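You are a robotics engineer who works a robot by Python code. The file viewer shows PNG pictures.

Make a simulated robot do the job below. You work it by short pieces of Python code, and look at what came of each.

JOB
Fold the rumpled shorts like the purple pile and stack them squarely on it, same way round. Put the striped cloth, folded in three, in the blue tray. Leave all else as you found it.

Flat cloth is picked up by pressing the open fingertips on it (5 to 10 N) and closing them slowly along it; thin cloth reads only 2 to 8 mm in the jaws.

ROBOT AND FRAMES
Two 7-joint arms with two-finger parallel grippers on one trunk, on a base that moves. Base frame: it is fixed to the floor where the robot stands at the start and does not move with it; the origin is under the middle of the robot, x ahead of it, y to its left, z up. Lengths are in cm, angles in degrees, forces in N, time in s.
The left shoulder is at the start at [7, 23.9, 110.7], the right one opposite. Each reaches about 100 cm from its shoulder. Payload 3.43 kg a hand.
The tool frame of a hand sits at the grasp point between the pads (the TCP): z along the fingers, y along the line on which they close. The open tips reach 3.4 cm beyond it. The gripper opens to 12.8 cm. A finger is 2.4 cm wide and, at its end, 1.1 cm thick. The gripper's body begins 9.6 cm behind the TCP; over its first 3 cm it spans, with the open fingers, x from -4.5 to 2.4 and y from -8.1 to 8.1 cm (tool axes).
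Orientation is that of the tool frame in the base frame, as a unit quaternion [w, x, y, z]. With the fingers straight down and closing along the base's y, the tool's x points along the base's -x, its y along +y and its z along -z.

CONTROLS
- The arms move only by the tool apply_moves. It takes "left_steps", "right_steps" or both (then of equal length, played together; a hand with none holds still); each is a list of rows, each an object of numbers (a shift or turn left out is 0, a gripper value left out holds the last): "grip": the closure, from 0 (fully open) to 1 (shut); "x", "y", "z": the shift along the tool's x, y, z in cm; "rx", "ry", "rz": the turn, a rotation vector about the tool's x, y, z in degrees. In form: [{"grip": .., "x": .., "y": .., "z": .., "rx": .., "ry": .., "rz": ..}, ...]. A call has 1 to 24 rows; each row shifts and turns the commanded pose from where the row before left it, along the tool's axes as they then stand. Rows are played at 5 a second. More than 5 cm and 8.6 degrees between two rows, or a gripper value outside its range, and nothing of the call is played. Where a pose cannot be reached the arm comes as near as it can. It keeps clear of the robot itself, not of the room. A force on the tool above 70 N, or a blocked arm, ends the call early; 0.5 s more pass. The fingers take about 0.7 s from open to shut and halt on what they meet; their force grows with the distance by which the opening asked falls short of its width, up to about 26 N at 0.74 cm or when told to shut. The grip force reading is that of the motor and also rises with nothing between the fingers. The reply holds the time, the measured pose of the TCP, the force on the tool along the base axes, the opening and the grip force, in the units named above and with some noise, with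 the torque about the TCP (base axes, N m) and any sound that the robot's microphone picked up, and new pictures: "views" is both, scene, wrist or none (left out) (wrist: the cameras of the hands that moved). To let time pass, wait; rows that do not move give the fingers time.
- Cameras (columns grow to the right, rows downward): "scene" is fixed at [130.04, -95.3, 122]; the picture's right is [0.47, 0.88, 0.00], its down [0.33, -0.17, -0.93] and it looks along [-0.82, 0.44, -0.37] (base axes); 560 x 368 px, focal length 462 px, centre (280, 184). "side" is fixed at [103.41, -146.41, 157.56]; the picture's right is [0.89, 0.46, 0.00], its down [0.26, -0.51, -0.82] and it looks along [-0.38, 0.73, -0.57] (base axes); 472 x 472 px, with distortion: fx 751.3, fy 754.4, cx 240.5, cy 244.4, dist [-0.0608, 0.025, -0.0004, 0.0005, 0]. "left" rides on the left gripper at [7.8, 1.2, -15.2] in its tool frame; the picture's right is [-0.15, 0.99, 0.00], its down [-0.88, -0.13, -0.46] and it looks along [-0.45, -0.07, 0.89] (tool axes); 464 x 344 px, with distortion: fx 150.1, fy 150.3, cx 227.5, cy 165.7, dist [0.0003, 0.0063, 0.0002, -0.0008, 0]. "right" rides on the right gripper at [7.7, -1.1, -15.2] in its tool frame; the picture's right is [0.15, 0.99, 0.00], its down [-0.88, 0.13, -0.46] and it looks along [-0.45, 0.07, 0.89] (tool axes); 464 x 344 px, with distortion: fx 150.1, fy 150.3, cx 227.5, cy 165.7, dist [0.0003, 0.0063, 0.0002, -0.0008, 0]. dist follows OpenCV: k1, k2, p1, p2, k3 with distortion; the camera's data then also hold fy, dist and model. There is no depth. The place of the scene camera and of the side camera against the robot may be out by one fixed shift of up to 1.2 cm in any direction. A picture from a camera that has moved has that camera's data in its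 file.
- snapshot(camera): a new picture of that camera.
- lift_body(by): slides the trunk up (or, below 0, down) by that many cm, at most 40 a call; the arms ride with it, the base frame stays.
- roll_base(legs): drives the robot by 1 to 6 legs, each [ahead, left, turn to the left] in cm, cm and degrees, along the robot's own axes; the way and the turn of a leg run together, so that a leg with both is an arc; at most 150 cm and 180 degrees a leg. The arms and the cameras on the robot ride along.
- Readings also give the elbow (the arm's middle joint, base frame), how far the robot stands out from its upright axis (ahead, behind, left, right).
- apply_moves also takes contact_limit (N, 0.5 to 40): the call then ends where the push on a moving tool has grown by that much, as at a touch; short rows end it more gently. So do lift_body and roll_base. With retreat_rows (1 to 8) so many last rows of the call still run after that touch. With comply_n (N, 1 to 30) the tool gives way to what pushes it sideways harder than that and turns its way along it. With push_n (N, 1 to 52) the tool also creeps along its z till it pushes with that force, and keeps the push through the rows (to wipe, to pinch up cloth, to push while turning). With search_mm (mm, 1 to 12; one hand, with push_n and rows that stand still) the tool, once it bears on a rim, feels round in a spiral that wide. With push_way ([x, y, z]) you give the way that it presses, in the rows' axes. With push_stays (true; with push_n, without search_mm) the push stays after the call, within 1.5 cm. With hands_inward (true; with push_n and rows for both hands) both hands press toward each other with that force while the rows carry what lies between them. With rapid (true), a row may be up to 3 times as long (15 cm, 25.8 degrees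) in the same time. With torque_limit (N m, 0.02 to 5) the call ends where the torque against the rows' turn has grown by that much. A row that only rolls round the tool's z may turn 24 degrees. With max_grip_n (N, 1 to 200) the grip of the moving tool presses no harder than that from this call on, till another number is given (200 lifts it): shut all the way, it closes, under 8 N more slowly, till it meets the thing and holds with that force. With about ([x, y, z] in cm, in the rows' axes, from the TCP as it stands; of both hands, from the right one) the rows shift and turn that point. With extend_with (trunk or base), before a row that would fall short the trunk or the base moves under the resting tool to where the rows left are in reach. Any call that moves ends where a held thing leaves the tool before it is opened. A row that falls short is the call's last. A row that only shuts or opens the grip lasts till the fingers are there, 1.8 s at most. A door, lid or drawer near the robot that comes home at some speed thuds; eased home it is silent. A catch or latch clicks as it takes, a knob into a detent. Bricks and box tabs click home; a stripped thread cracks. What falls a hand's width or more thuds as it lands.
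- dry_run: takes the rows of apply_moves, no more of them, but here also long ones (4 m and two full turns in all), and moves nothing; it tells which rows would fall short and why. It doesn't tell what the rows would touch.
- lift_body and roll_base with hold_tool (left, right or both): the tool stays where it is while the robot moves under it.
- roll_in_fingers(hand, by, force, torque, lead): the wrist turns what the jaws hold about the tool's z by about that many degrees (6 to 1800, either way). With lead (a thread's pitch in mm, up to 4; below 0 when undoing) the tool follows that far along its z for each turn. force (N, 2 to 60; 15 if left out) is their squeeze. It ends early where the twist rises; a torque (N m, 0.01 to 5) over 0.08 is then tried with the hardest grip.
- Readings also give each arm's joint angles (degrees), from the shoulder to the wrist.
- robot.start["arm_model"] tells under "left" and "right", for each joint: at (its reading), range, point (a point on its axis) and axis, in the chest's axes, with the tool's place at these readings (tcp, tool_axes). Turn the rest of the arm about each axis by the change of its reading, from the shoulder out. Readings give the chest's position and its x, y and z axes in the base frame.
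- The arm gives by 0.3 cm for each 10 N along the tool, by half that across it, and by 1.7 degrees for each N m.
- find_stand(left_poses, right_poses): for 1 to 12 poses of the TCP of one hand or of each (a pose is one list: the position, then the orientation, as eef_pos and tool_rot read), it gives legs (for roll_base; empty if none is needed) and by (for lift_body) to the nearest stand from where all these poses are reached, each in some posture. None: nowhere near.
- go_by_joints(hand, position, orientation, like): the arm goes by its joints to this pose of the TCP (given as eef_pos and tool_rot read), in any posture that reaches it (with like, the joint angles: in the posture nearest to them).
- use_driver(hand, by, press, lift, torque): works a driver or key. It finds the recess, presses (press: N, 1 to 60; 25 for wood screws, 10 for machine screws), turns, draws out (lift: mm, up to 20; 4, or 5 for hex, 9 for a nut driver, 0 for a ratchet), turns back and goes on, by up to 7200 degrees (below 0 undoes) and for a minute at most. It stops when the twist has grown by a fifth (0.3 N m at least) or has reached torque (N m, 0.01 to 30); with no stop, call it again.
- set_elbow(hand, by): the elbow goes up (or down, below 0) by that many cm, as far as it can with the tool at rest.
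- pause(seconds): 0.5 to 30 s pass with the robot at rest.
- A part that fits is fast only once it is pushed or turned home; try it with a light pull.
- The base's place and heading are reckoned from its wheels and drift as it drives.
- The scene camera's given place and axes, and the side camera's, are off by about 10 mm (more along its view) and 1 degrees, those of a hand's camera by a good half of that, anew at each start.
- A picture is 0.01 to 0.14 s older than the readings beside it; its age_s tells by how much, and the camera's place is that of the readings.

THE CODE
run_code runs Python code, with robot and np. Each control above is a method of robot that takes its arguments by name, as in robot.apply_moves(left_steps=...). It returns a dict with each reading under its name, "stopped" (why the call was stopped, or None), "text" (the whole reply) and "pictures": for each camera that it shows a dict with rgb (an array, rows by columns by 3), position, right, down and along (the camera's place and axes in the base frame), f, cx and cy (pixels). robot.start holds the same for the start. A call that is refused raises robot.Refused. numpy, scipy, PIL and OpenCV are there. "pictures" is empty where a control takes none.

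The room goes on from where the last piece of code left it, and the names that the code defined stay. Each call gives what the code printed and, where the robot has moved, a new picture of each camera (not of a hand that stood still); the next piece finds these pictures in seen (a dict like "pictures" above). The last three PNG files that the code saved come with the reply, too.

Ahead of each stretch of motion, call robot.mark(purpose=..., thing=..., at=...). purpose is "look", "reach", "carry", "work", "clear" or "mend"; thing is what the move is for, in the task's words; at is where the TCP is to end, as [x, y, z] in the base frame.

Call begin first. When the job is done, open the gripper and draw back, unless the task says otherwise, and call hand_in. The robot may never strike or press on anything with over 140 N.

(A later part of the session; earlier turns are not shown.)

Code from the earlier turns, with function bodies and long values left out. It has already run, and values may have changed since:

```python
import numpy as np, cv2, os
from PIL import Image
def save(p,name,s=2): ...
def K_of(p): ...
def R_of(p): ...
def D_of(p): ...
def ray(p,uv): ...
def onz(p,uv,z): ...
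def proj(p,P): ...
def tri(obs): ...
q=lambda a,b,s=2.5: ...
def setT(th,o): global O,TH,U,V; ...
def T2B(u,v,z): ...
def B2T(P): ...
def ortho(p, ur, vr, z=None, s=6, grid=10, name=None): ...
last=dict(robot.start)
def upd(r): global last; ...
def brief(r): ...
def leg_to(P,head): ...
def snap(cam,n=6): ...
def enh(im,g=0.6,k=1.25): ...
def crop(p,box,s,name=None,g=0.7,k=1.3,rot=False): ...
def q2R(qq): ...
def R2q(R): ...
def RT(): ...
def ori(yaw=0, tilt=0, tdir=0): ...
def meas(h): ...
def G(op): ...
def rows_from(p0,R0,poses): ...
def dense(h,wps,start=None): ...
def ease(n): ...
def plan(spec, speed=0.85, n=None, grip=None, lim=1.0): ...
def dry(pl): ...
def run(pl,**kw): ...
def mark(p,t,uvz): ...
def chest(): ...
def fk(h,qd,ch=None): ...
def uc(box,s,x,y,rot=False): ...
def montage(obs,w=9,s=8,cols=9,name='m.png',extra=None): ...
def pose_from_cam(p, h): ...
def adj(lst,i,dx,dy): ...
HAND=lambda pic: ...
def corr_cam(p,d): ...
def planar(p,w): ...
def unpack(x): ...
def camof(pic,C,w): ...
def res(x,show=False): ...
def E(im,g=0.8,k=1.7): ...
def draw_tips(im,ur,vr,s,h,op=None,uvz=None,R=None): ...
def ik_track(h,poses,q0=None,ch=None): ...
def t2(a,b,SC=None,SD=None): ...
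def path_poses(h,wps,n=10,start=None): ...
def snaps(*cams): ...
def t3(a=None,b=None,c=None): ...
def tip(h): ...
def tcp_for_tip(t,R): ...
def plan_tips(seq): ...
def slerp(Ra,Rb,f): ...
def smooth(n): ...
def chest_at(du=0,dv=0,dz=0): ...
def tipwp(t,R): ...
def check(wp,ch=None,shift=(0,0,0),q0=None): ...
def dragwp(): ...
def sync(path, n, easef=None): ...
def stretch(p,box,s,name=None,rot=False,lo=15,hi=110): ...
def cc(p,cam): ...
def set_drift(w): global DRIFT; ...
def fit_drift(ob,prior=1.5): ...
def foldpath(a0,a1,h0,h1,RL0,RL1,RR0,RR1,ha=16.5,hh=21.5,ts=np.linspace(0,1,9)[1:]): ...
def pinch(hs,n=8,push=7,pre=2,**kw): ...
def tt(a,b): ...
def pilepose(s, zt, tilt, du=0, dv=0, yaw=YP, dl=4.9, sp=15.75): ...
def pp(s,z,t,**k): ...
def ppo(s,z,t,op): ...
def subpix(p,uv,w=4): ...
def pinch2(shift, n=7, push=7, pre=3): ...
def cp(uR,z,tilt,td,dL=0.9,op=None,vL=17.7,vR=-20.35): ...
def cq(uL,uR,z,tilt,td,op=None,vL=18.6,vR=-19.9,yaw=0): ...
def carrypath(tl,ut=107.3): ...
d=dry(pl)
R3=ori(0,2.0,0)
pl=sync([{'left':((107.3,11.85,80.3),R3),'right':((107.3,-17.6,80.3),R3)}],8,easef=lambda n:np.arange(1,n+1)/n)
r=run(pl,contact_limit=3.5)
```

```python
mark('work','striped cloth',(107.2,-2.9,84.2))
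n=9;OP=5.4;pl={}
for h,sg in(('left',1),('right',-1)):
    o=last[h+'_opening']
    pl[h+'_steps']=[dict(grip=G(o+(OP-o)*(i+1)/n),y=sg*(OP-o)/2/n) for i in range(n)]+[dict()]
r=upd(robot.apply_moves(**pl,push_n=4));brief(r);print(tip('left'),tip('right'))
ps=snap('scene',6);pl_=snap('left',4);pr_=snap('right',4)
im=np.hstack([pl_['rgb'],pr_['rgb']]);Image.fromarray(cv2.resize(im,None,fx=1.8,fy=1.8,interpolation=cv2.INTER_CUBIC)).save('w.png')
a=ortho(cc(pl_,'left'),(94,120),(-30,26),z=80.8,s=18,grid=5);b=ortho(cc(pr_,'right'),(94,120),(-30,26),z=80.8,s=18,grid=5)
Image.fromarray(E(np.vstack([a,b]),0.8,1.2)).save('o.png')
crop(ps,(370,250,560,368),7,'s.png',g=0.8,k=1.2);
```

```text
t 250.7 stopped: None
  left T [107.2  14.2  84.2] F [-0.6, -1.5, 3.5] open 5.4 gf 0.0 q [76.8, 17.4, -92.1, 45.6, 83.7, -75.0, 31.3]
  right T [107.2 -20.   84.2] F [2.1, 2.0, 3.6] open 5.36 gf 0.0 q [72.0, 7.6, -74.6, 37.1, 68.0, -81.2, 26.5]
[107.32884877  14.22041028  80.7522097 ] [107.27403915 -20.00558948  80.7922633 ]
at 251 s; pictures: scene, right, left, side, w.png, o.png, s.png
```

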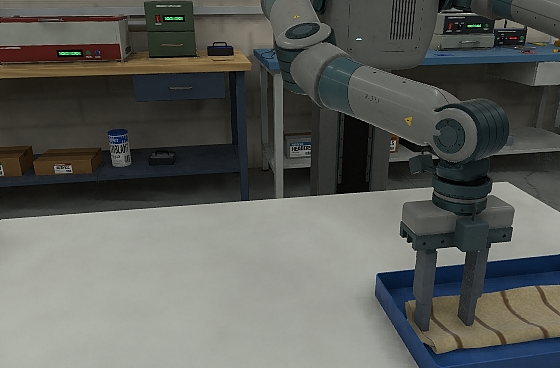

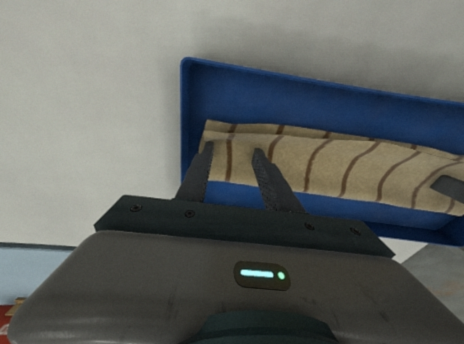

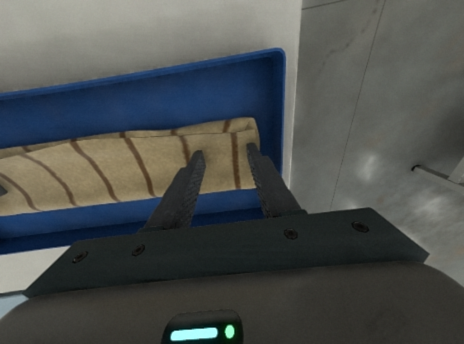

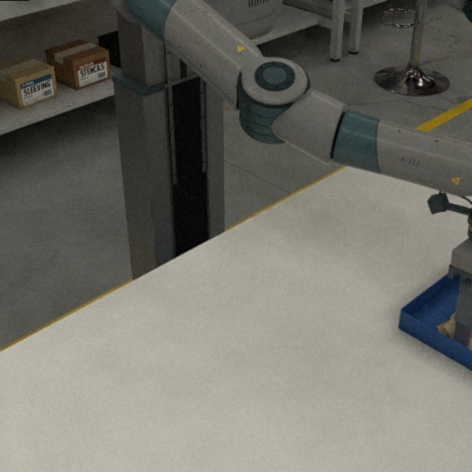

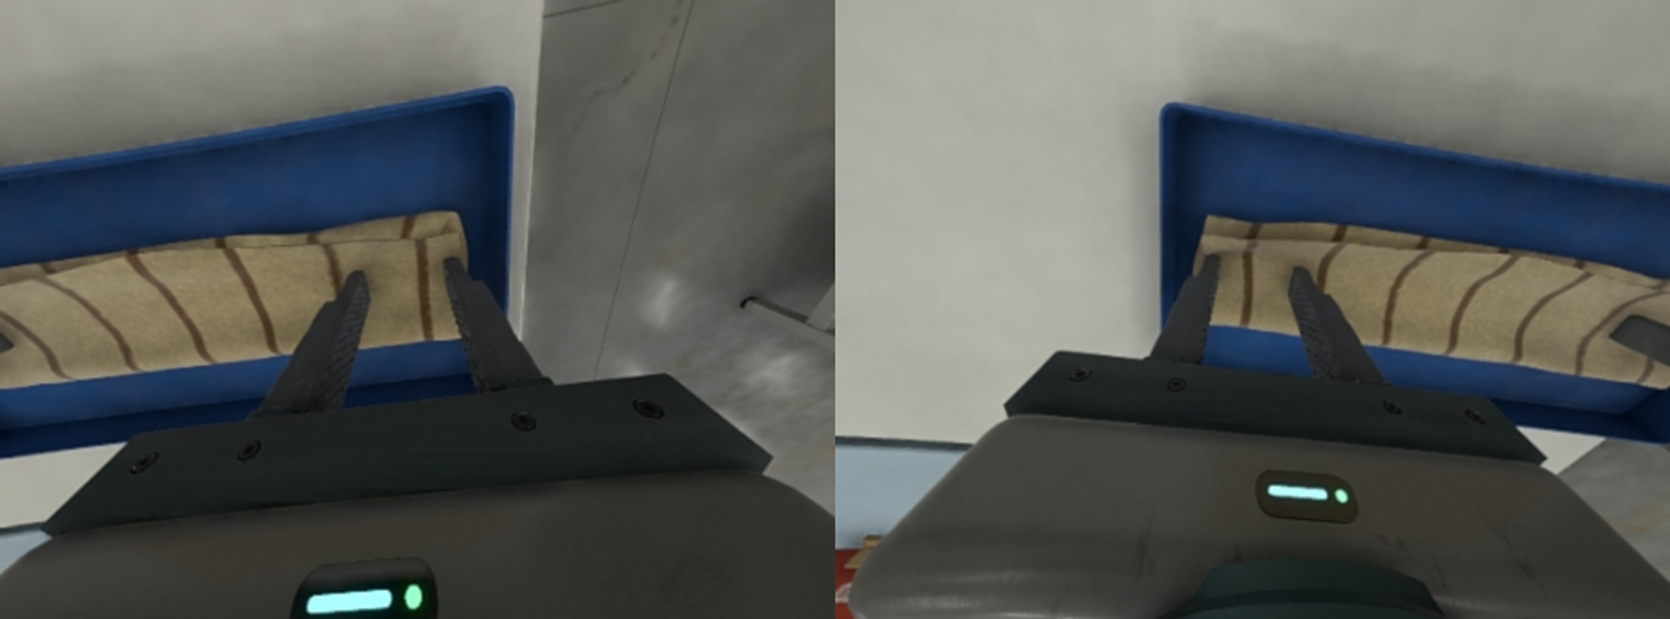

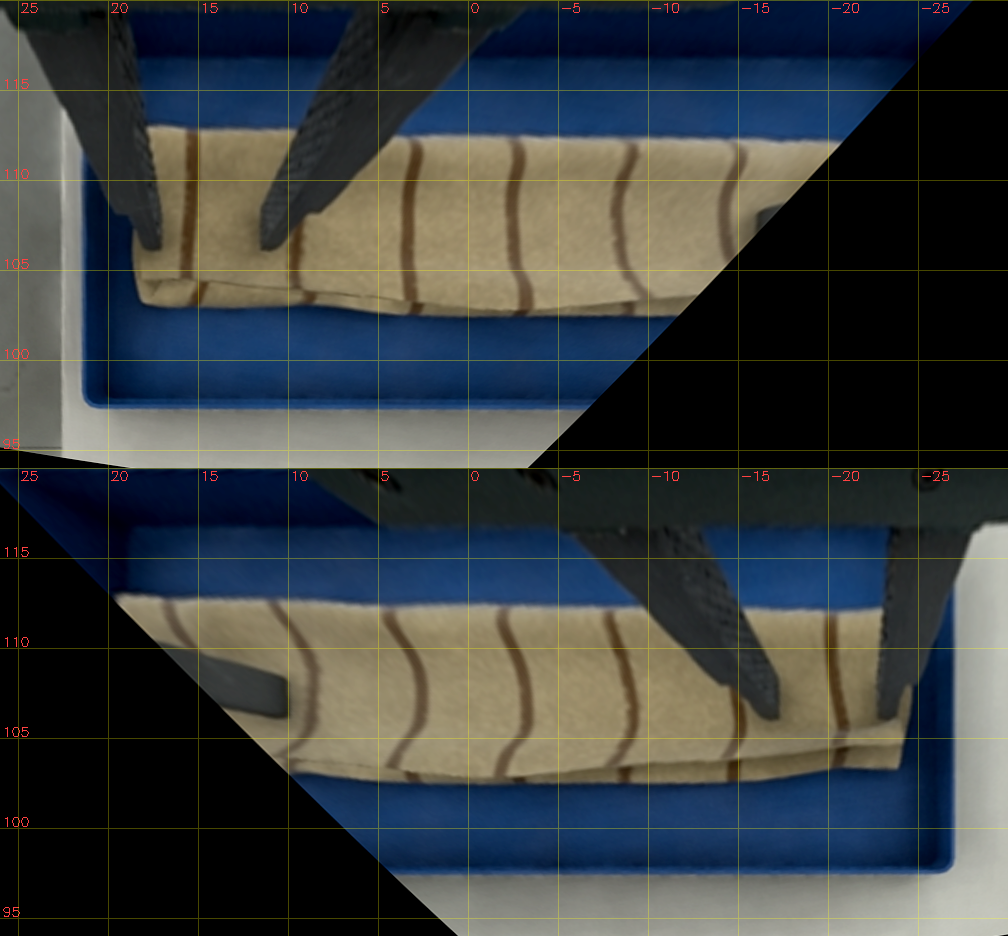

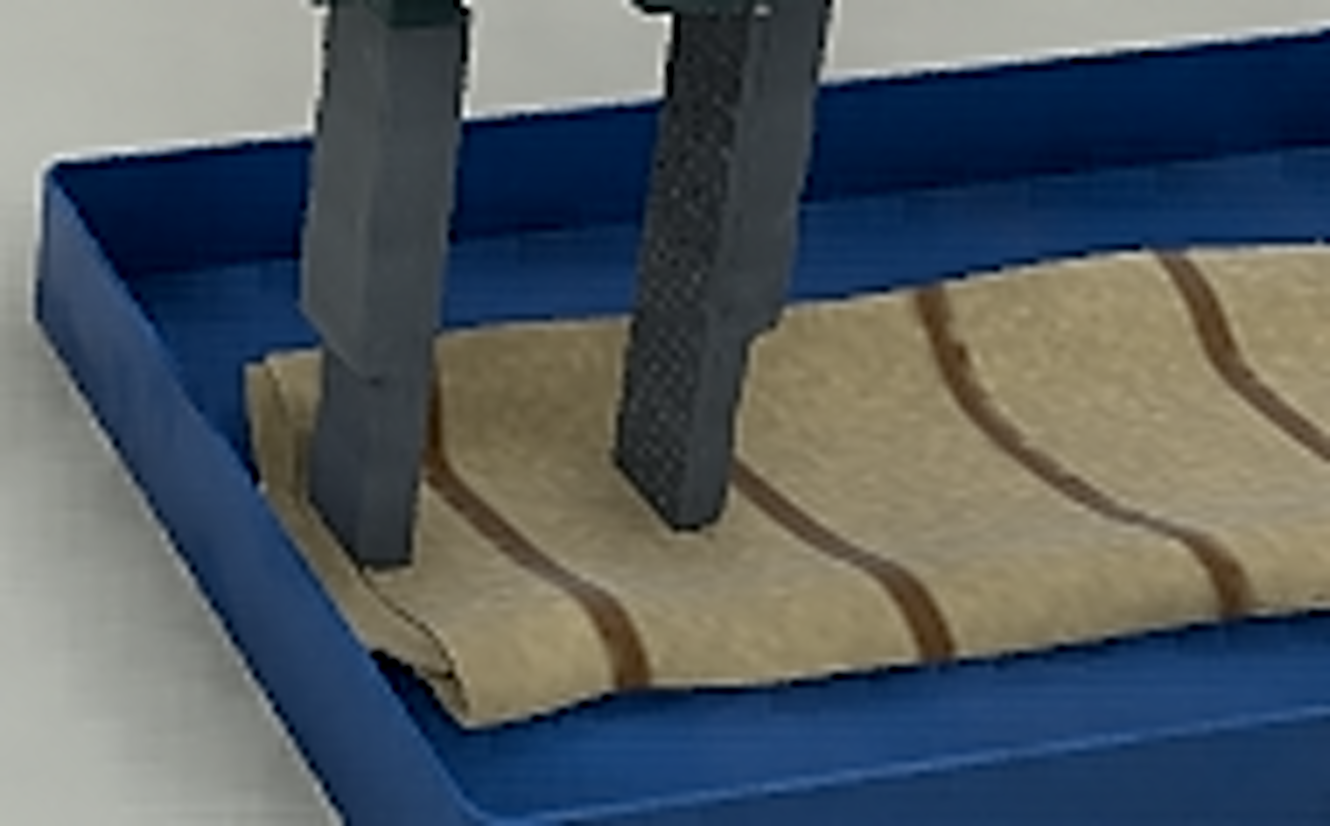

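```python
mark('clear','striped cloth',(100,-2.9,100))
R3=ori(0,2.4,0);R0=ori(0,0.01,0)
path=[{'left':((107.3,14.1,85.0),R3,5.4),'right':((107.3,-19.9,85.0),R3,5.4)},
      {'left':((105.5,13.8,91.5),R3,9.0),'right':((105.5,-20.0,91.5),R3,9.0)},
      {'left':((100.5,13.5,97.0),R0,12.8),'right':((100.5,-20.3,97.0),R0,12.8)}]
pl=sync(path,13)
d=dry(pl)
if 'every row' in d['text']:
    r=run(pl)
    ps=snap('scene',8);pd=snap('side',6);pl_=snap('left',6);pr_=snap('right',6)
    im=np.hstack([pl_['rgb'],pr_['rgb']]);Image.fromarray(cv2.resize(im,None,fx=1.8,fy=1.8,interpolation=cv2.INTER_CUBIC)).save('w.png')
    a=ortho(cc(pl_,'left'),(94,120),(-30,26),z=80.8,s=18,grid=5);b=ortho(cc(pr_,'right'),(94,120),(-30,26),z=80.8,s=18,grid=5)
    Image.fromarray(E(np.vstack([a,b]),0.8,1.2)).save('o.png')
    crop(ps,(370,250,560,368),7,'s.png',g=0.8,k=1.2);
```

```text
{'left_steps': (np.float64(1.61), np.float64(0.49)), 'right_steps': (np.float64(1.61), np.float64(0.49))}
dry 13 rows: every row is in reach
t 253.7 stopped: None
  left T [100.4  13.7 100.2] F [0.6, 0.3, -0.2] open 12.8 gf 0.0 q [88.0, 29.1, -88.8, 74.8, 88.0, -89.4, 47.1]
  right T [100.5 -20.4 100.2] F [0.3, -0.3, 0.7] open 12.77 gf 0.1 q [78.6, 20.2, -70.2, 70.1, 73.9, -100.7, 45.2]
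at 254 s; pictures: scene, right, left, side, w.png, o.png, s.png
```

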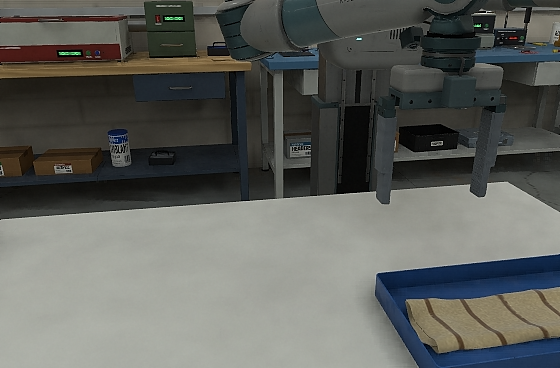

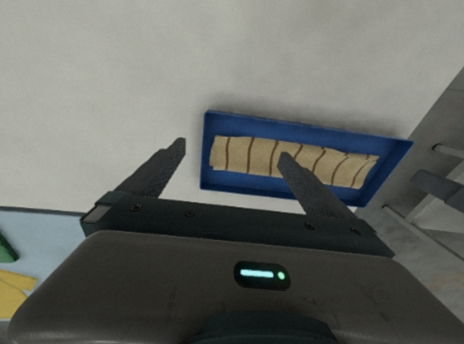

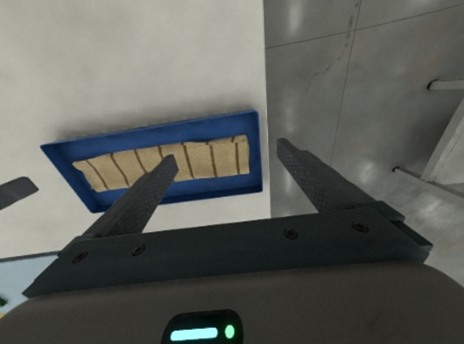

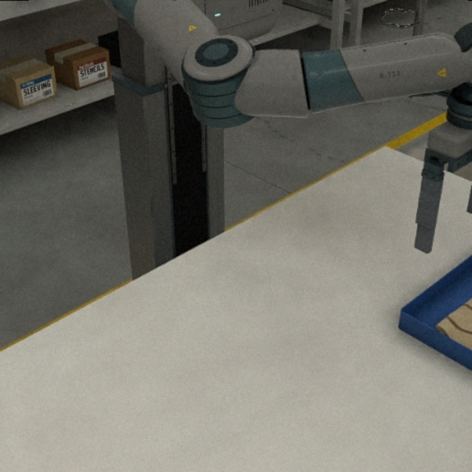

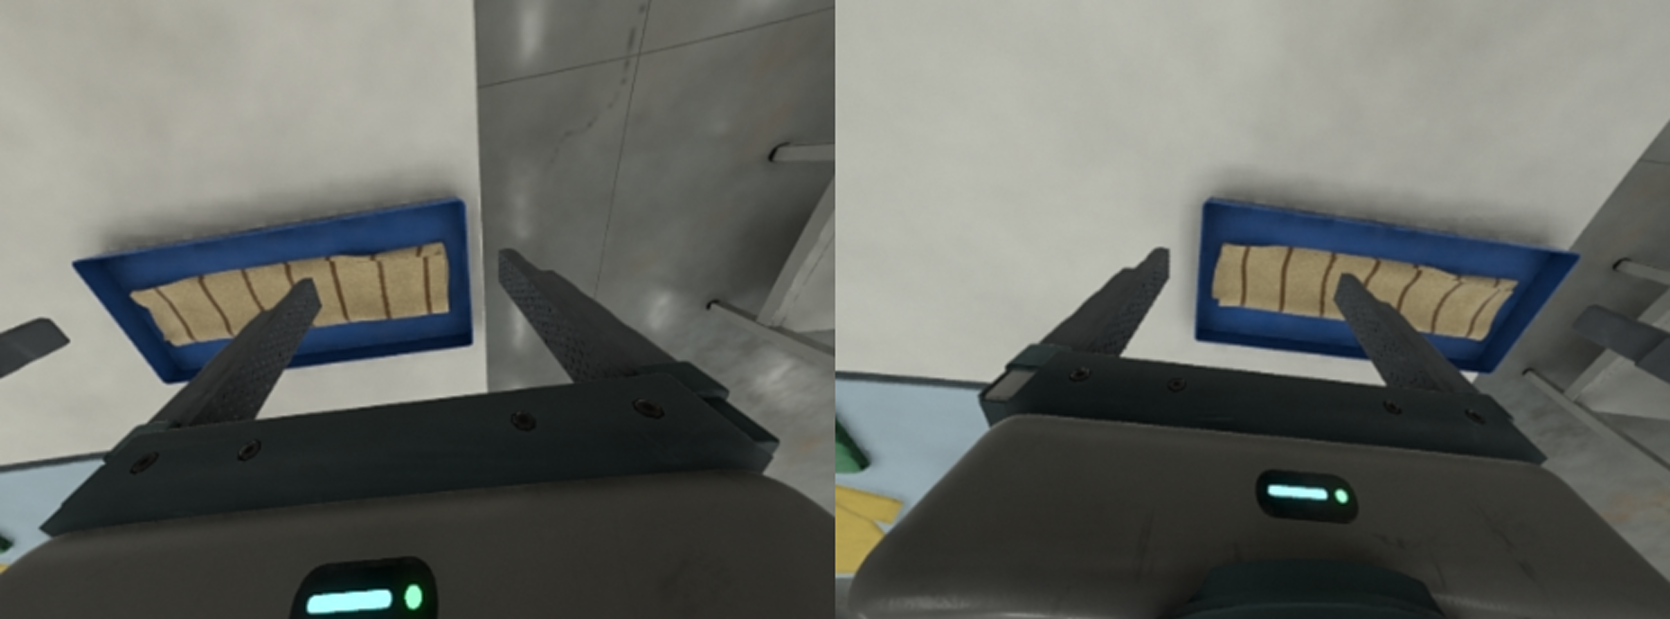

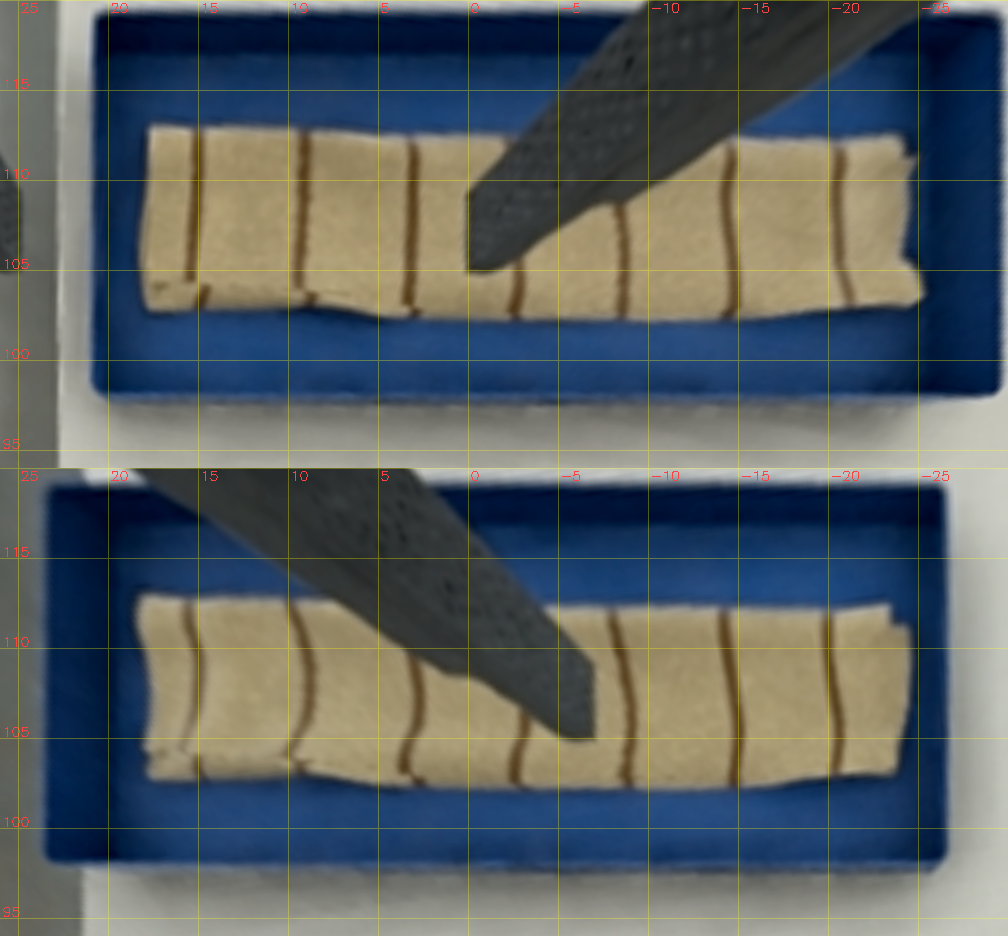

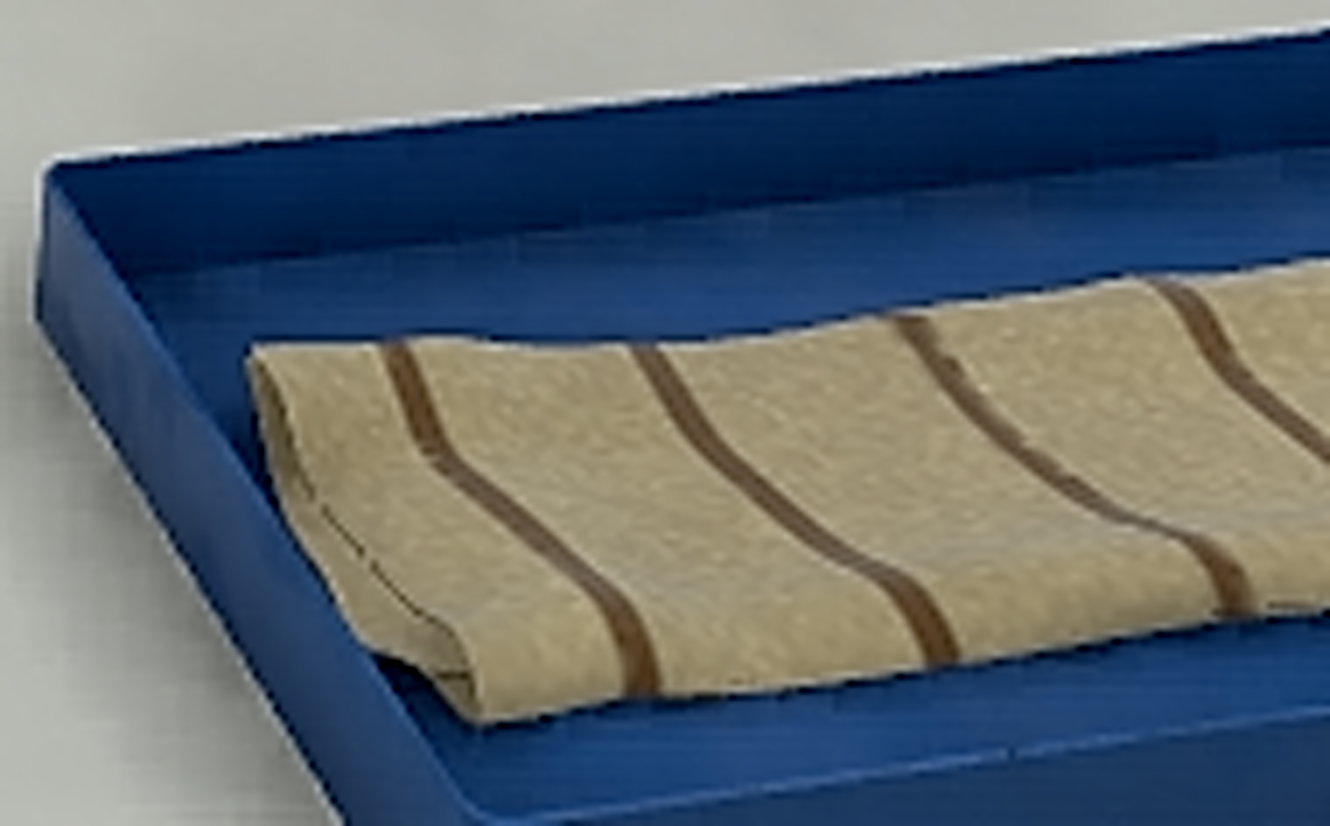

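```python
mark('clear','striped cloth',(80,-3.4,106.4))
path=[{'left':((80,13.5,103.0),R0),'right':((80,-20.3,103.0),R0)}]
pl=sync(path,11)
d=dry(pl)
if 'every row' in d['text']:
    r=run(pl)
    ps=snap('scene',8);pd=snap('side',6)
    s0=robot.start['pictures']['scene']['rgb'];d0=robot.start['pictures']['side']['rgb']
    Image.fromarray(cv2.resize(np.hstack([s0,ps['rgb']]),None,fx=1.5,fy=1.5,interpolation=cv2.INTER_CUBIC)).save('s.png')
    Image.fromarray(cv2.resize(np.hstack([d0,pd['rgb']]),None,fx=1.5,fy=1.5,interpolation=cv2.INTER_CUBIC)).save('d.png')
```

```text
{'left_steps': (np.float64(2.14), np.float64(0.02)), 'right_steps': (np.float64(2.14), np.float64(0.05))}
dry 11 rows: every row is in reach
t 256.9 stopped: None
  left T [ 79.9  13.6 106.4] F [0.7, 0.1, -0.3] open 12.8 gf 0.1 q [93.1, 43.8, -86.5, 119.3, 94.6, -93.6, 77.2]
  right T [ 80.  -20.4 106.5] F [1.1, 0.4, 0.1] open 12.77 gf 0.1 q [85.9, 36.0, -77.0, 115.9, 91.7, -100.8, 78.1]
at 257 s; pictures: scene, right, left, side, s.png, d.png
```

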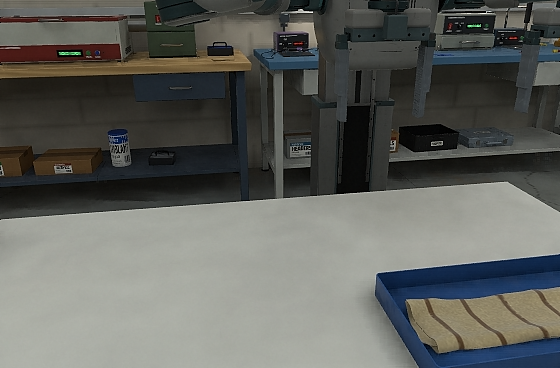

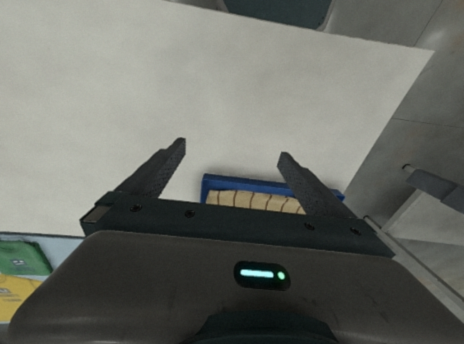

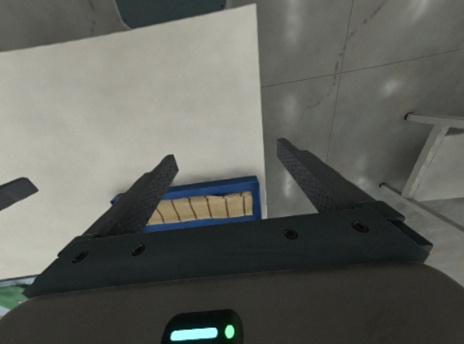

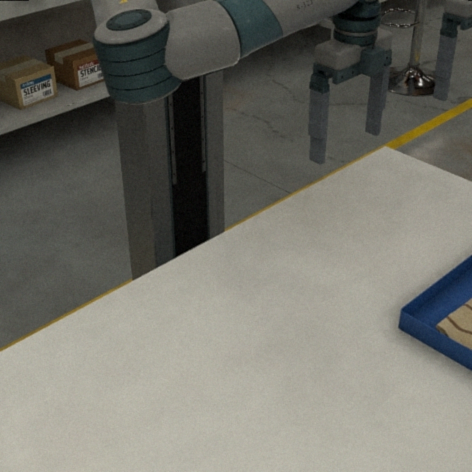

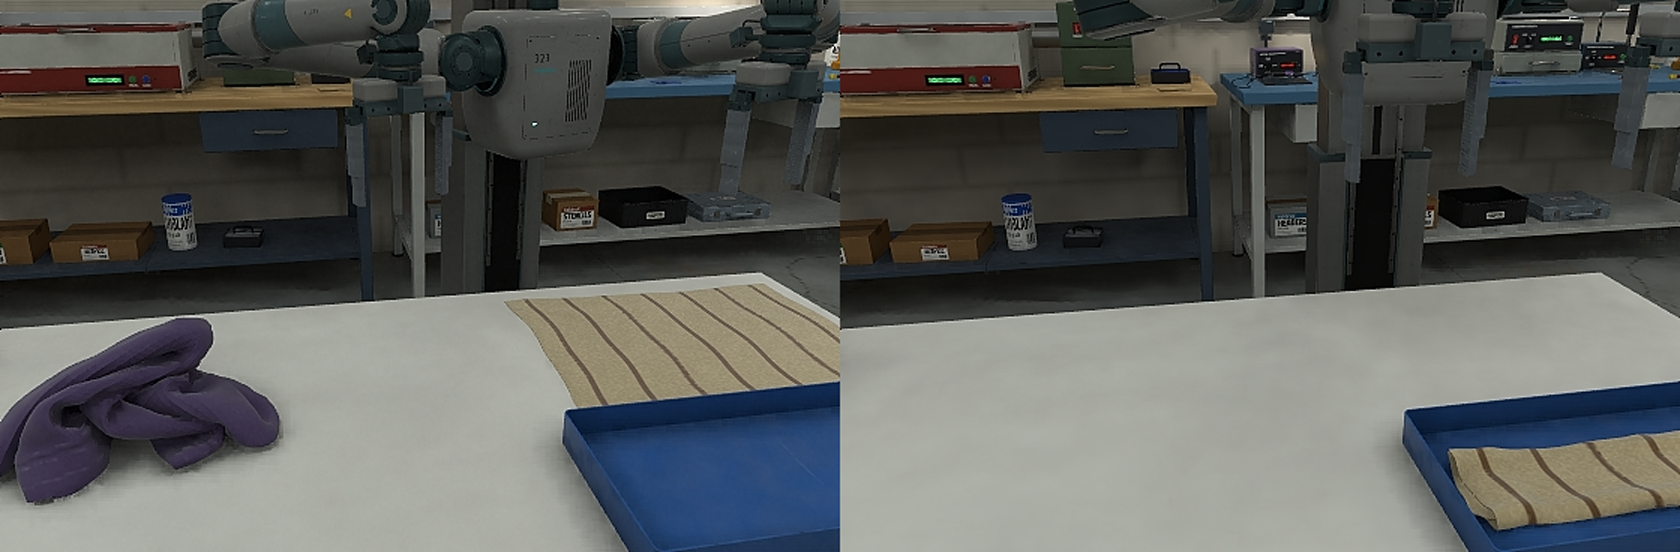

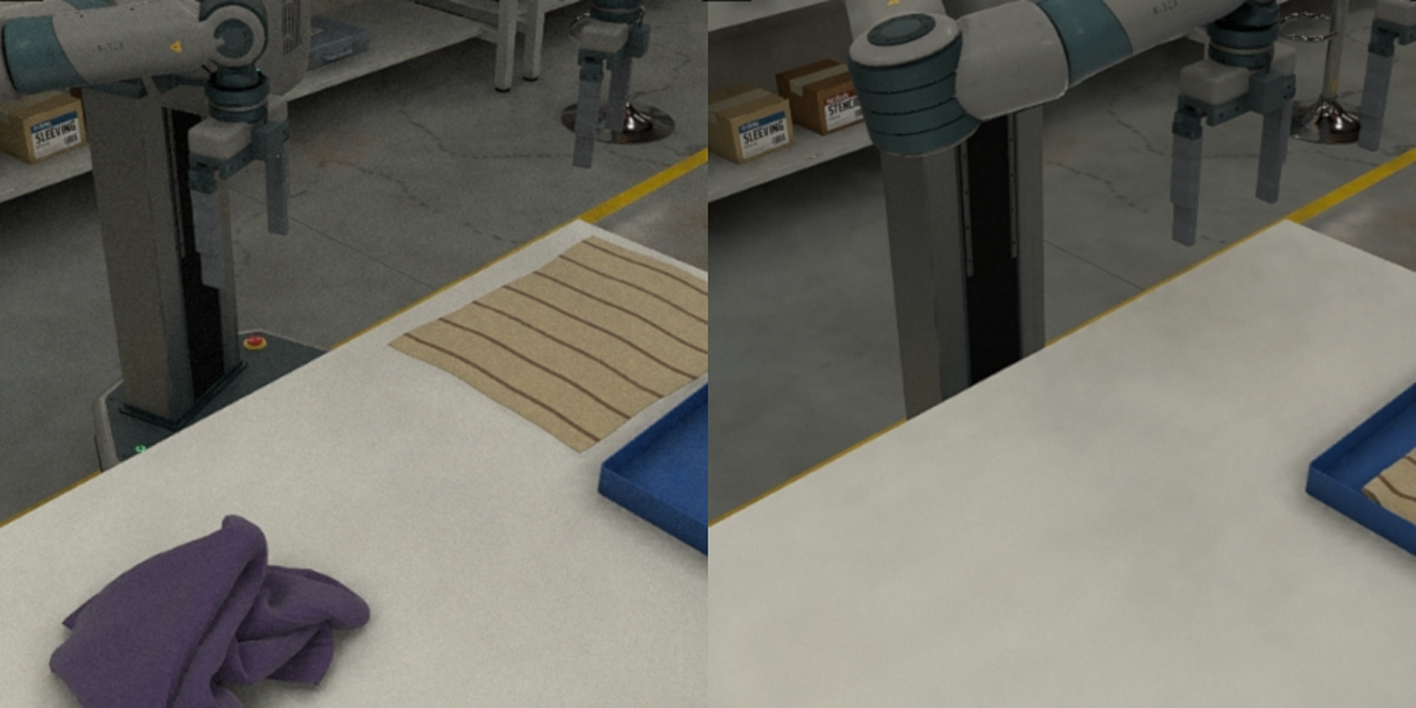

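Request:
hand_in()

```text
Handed in.
```

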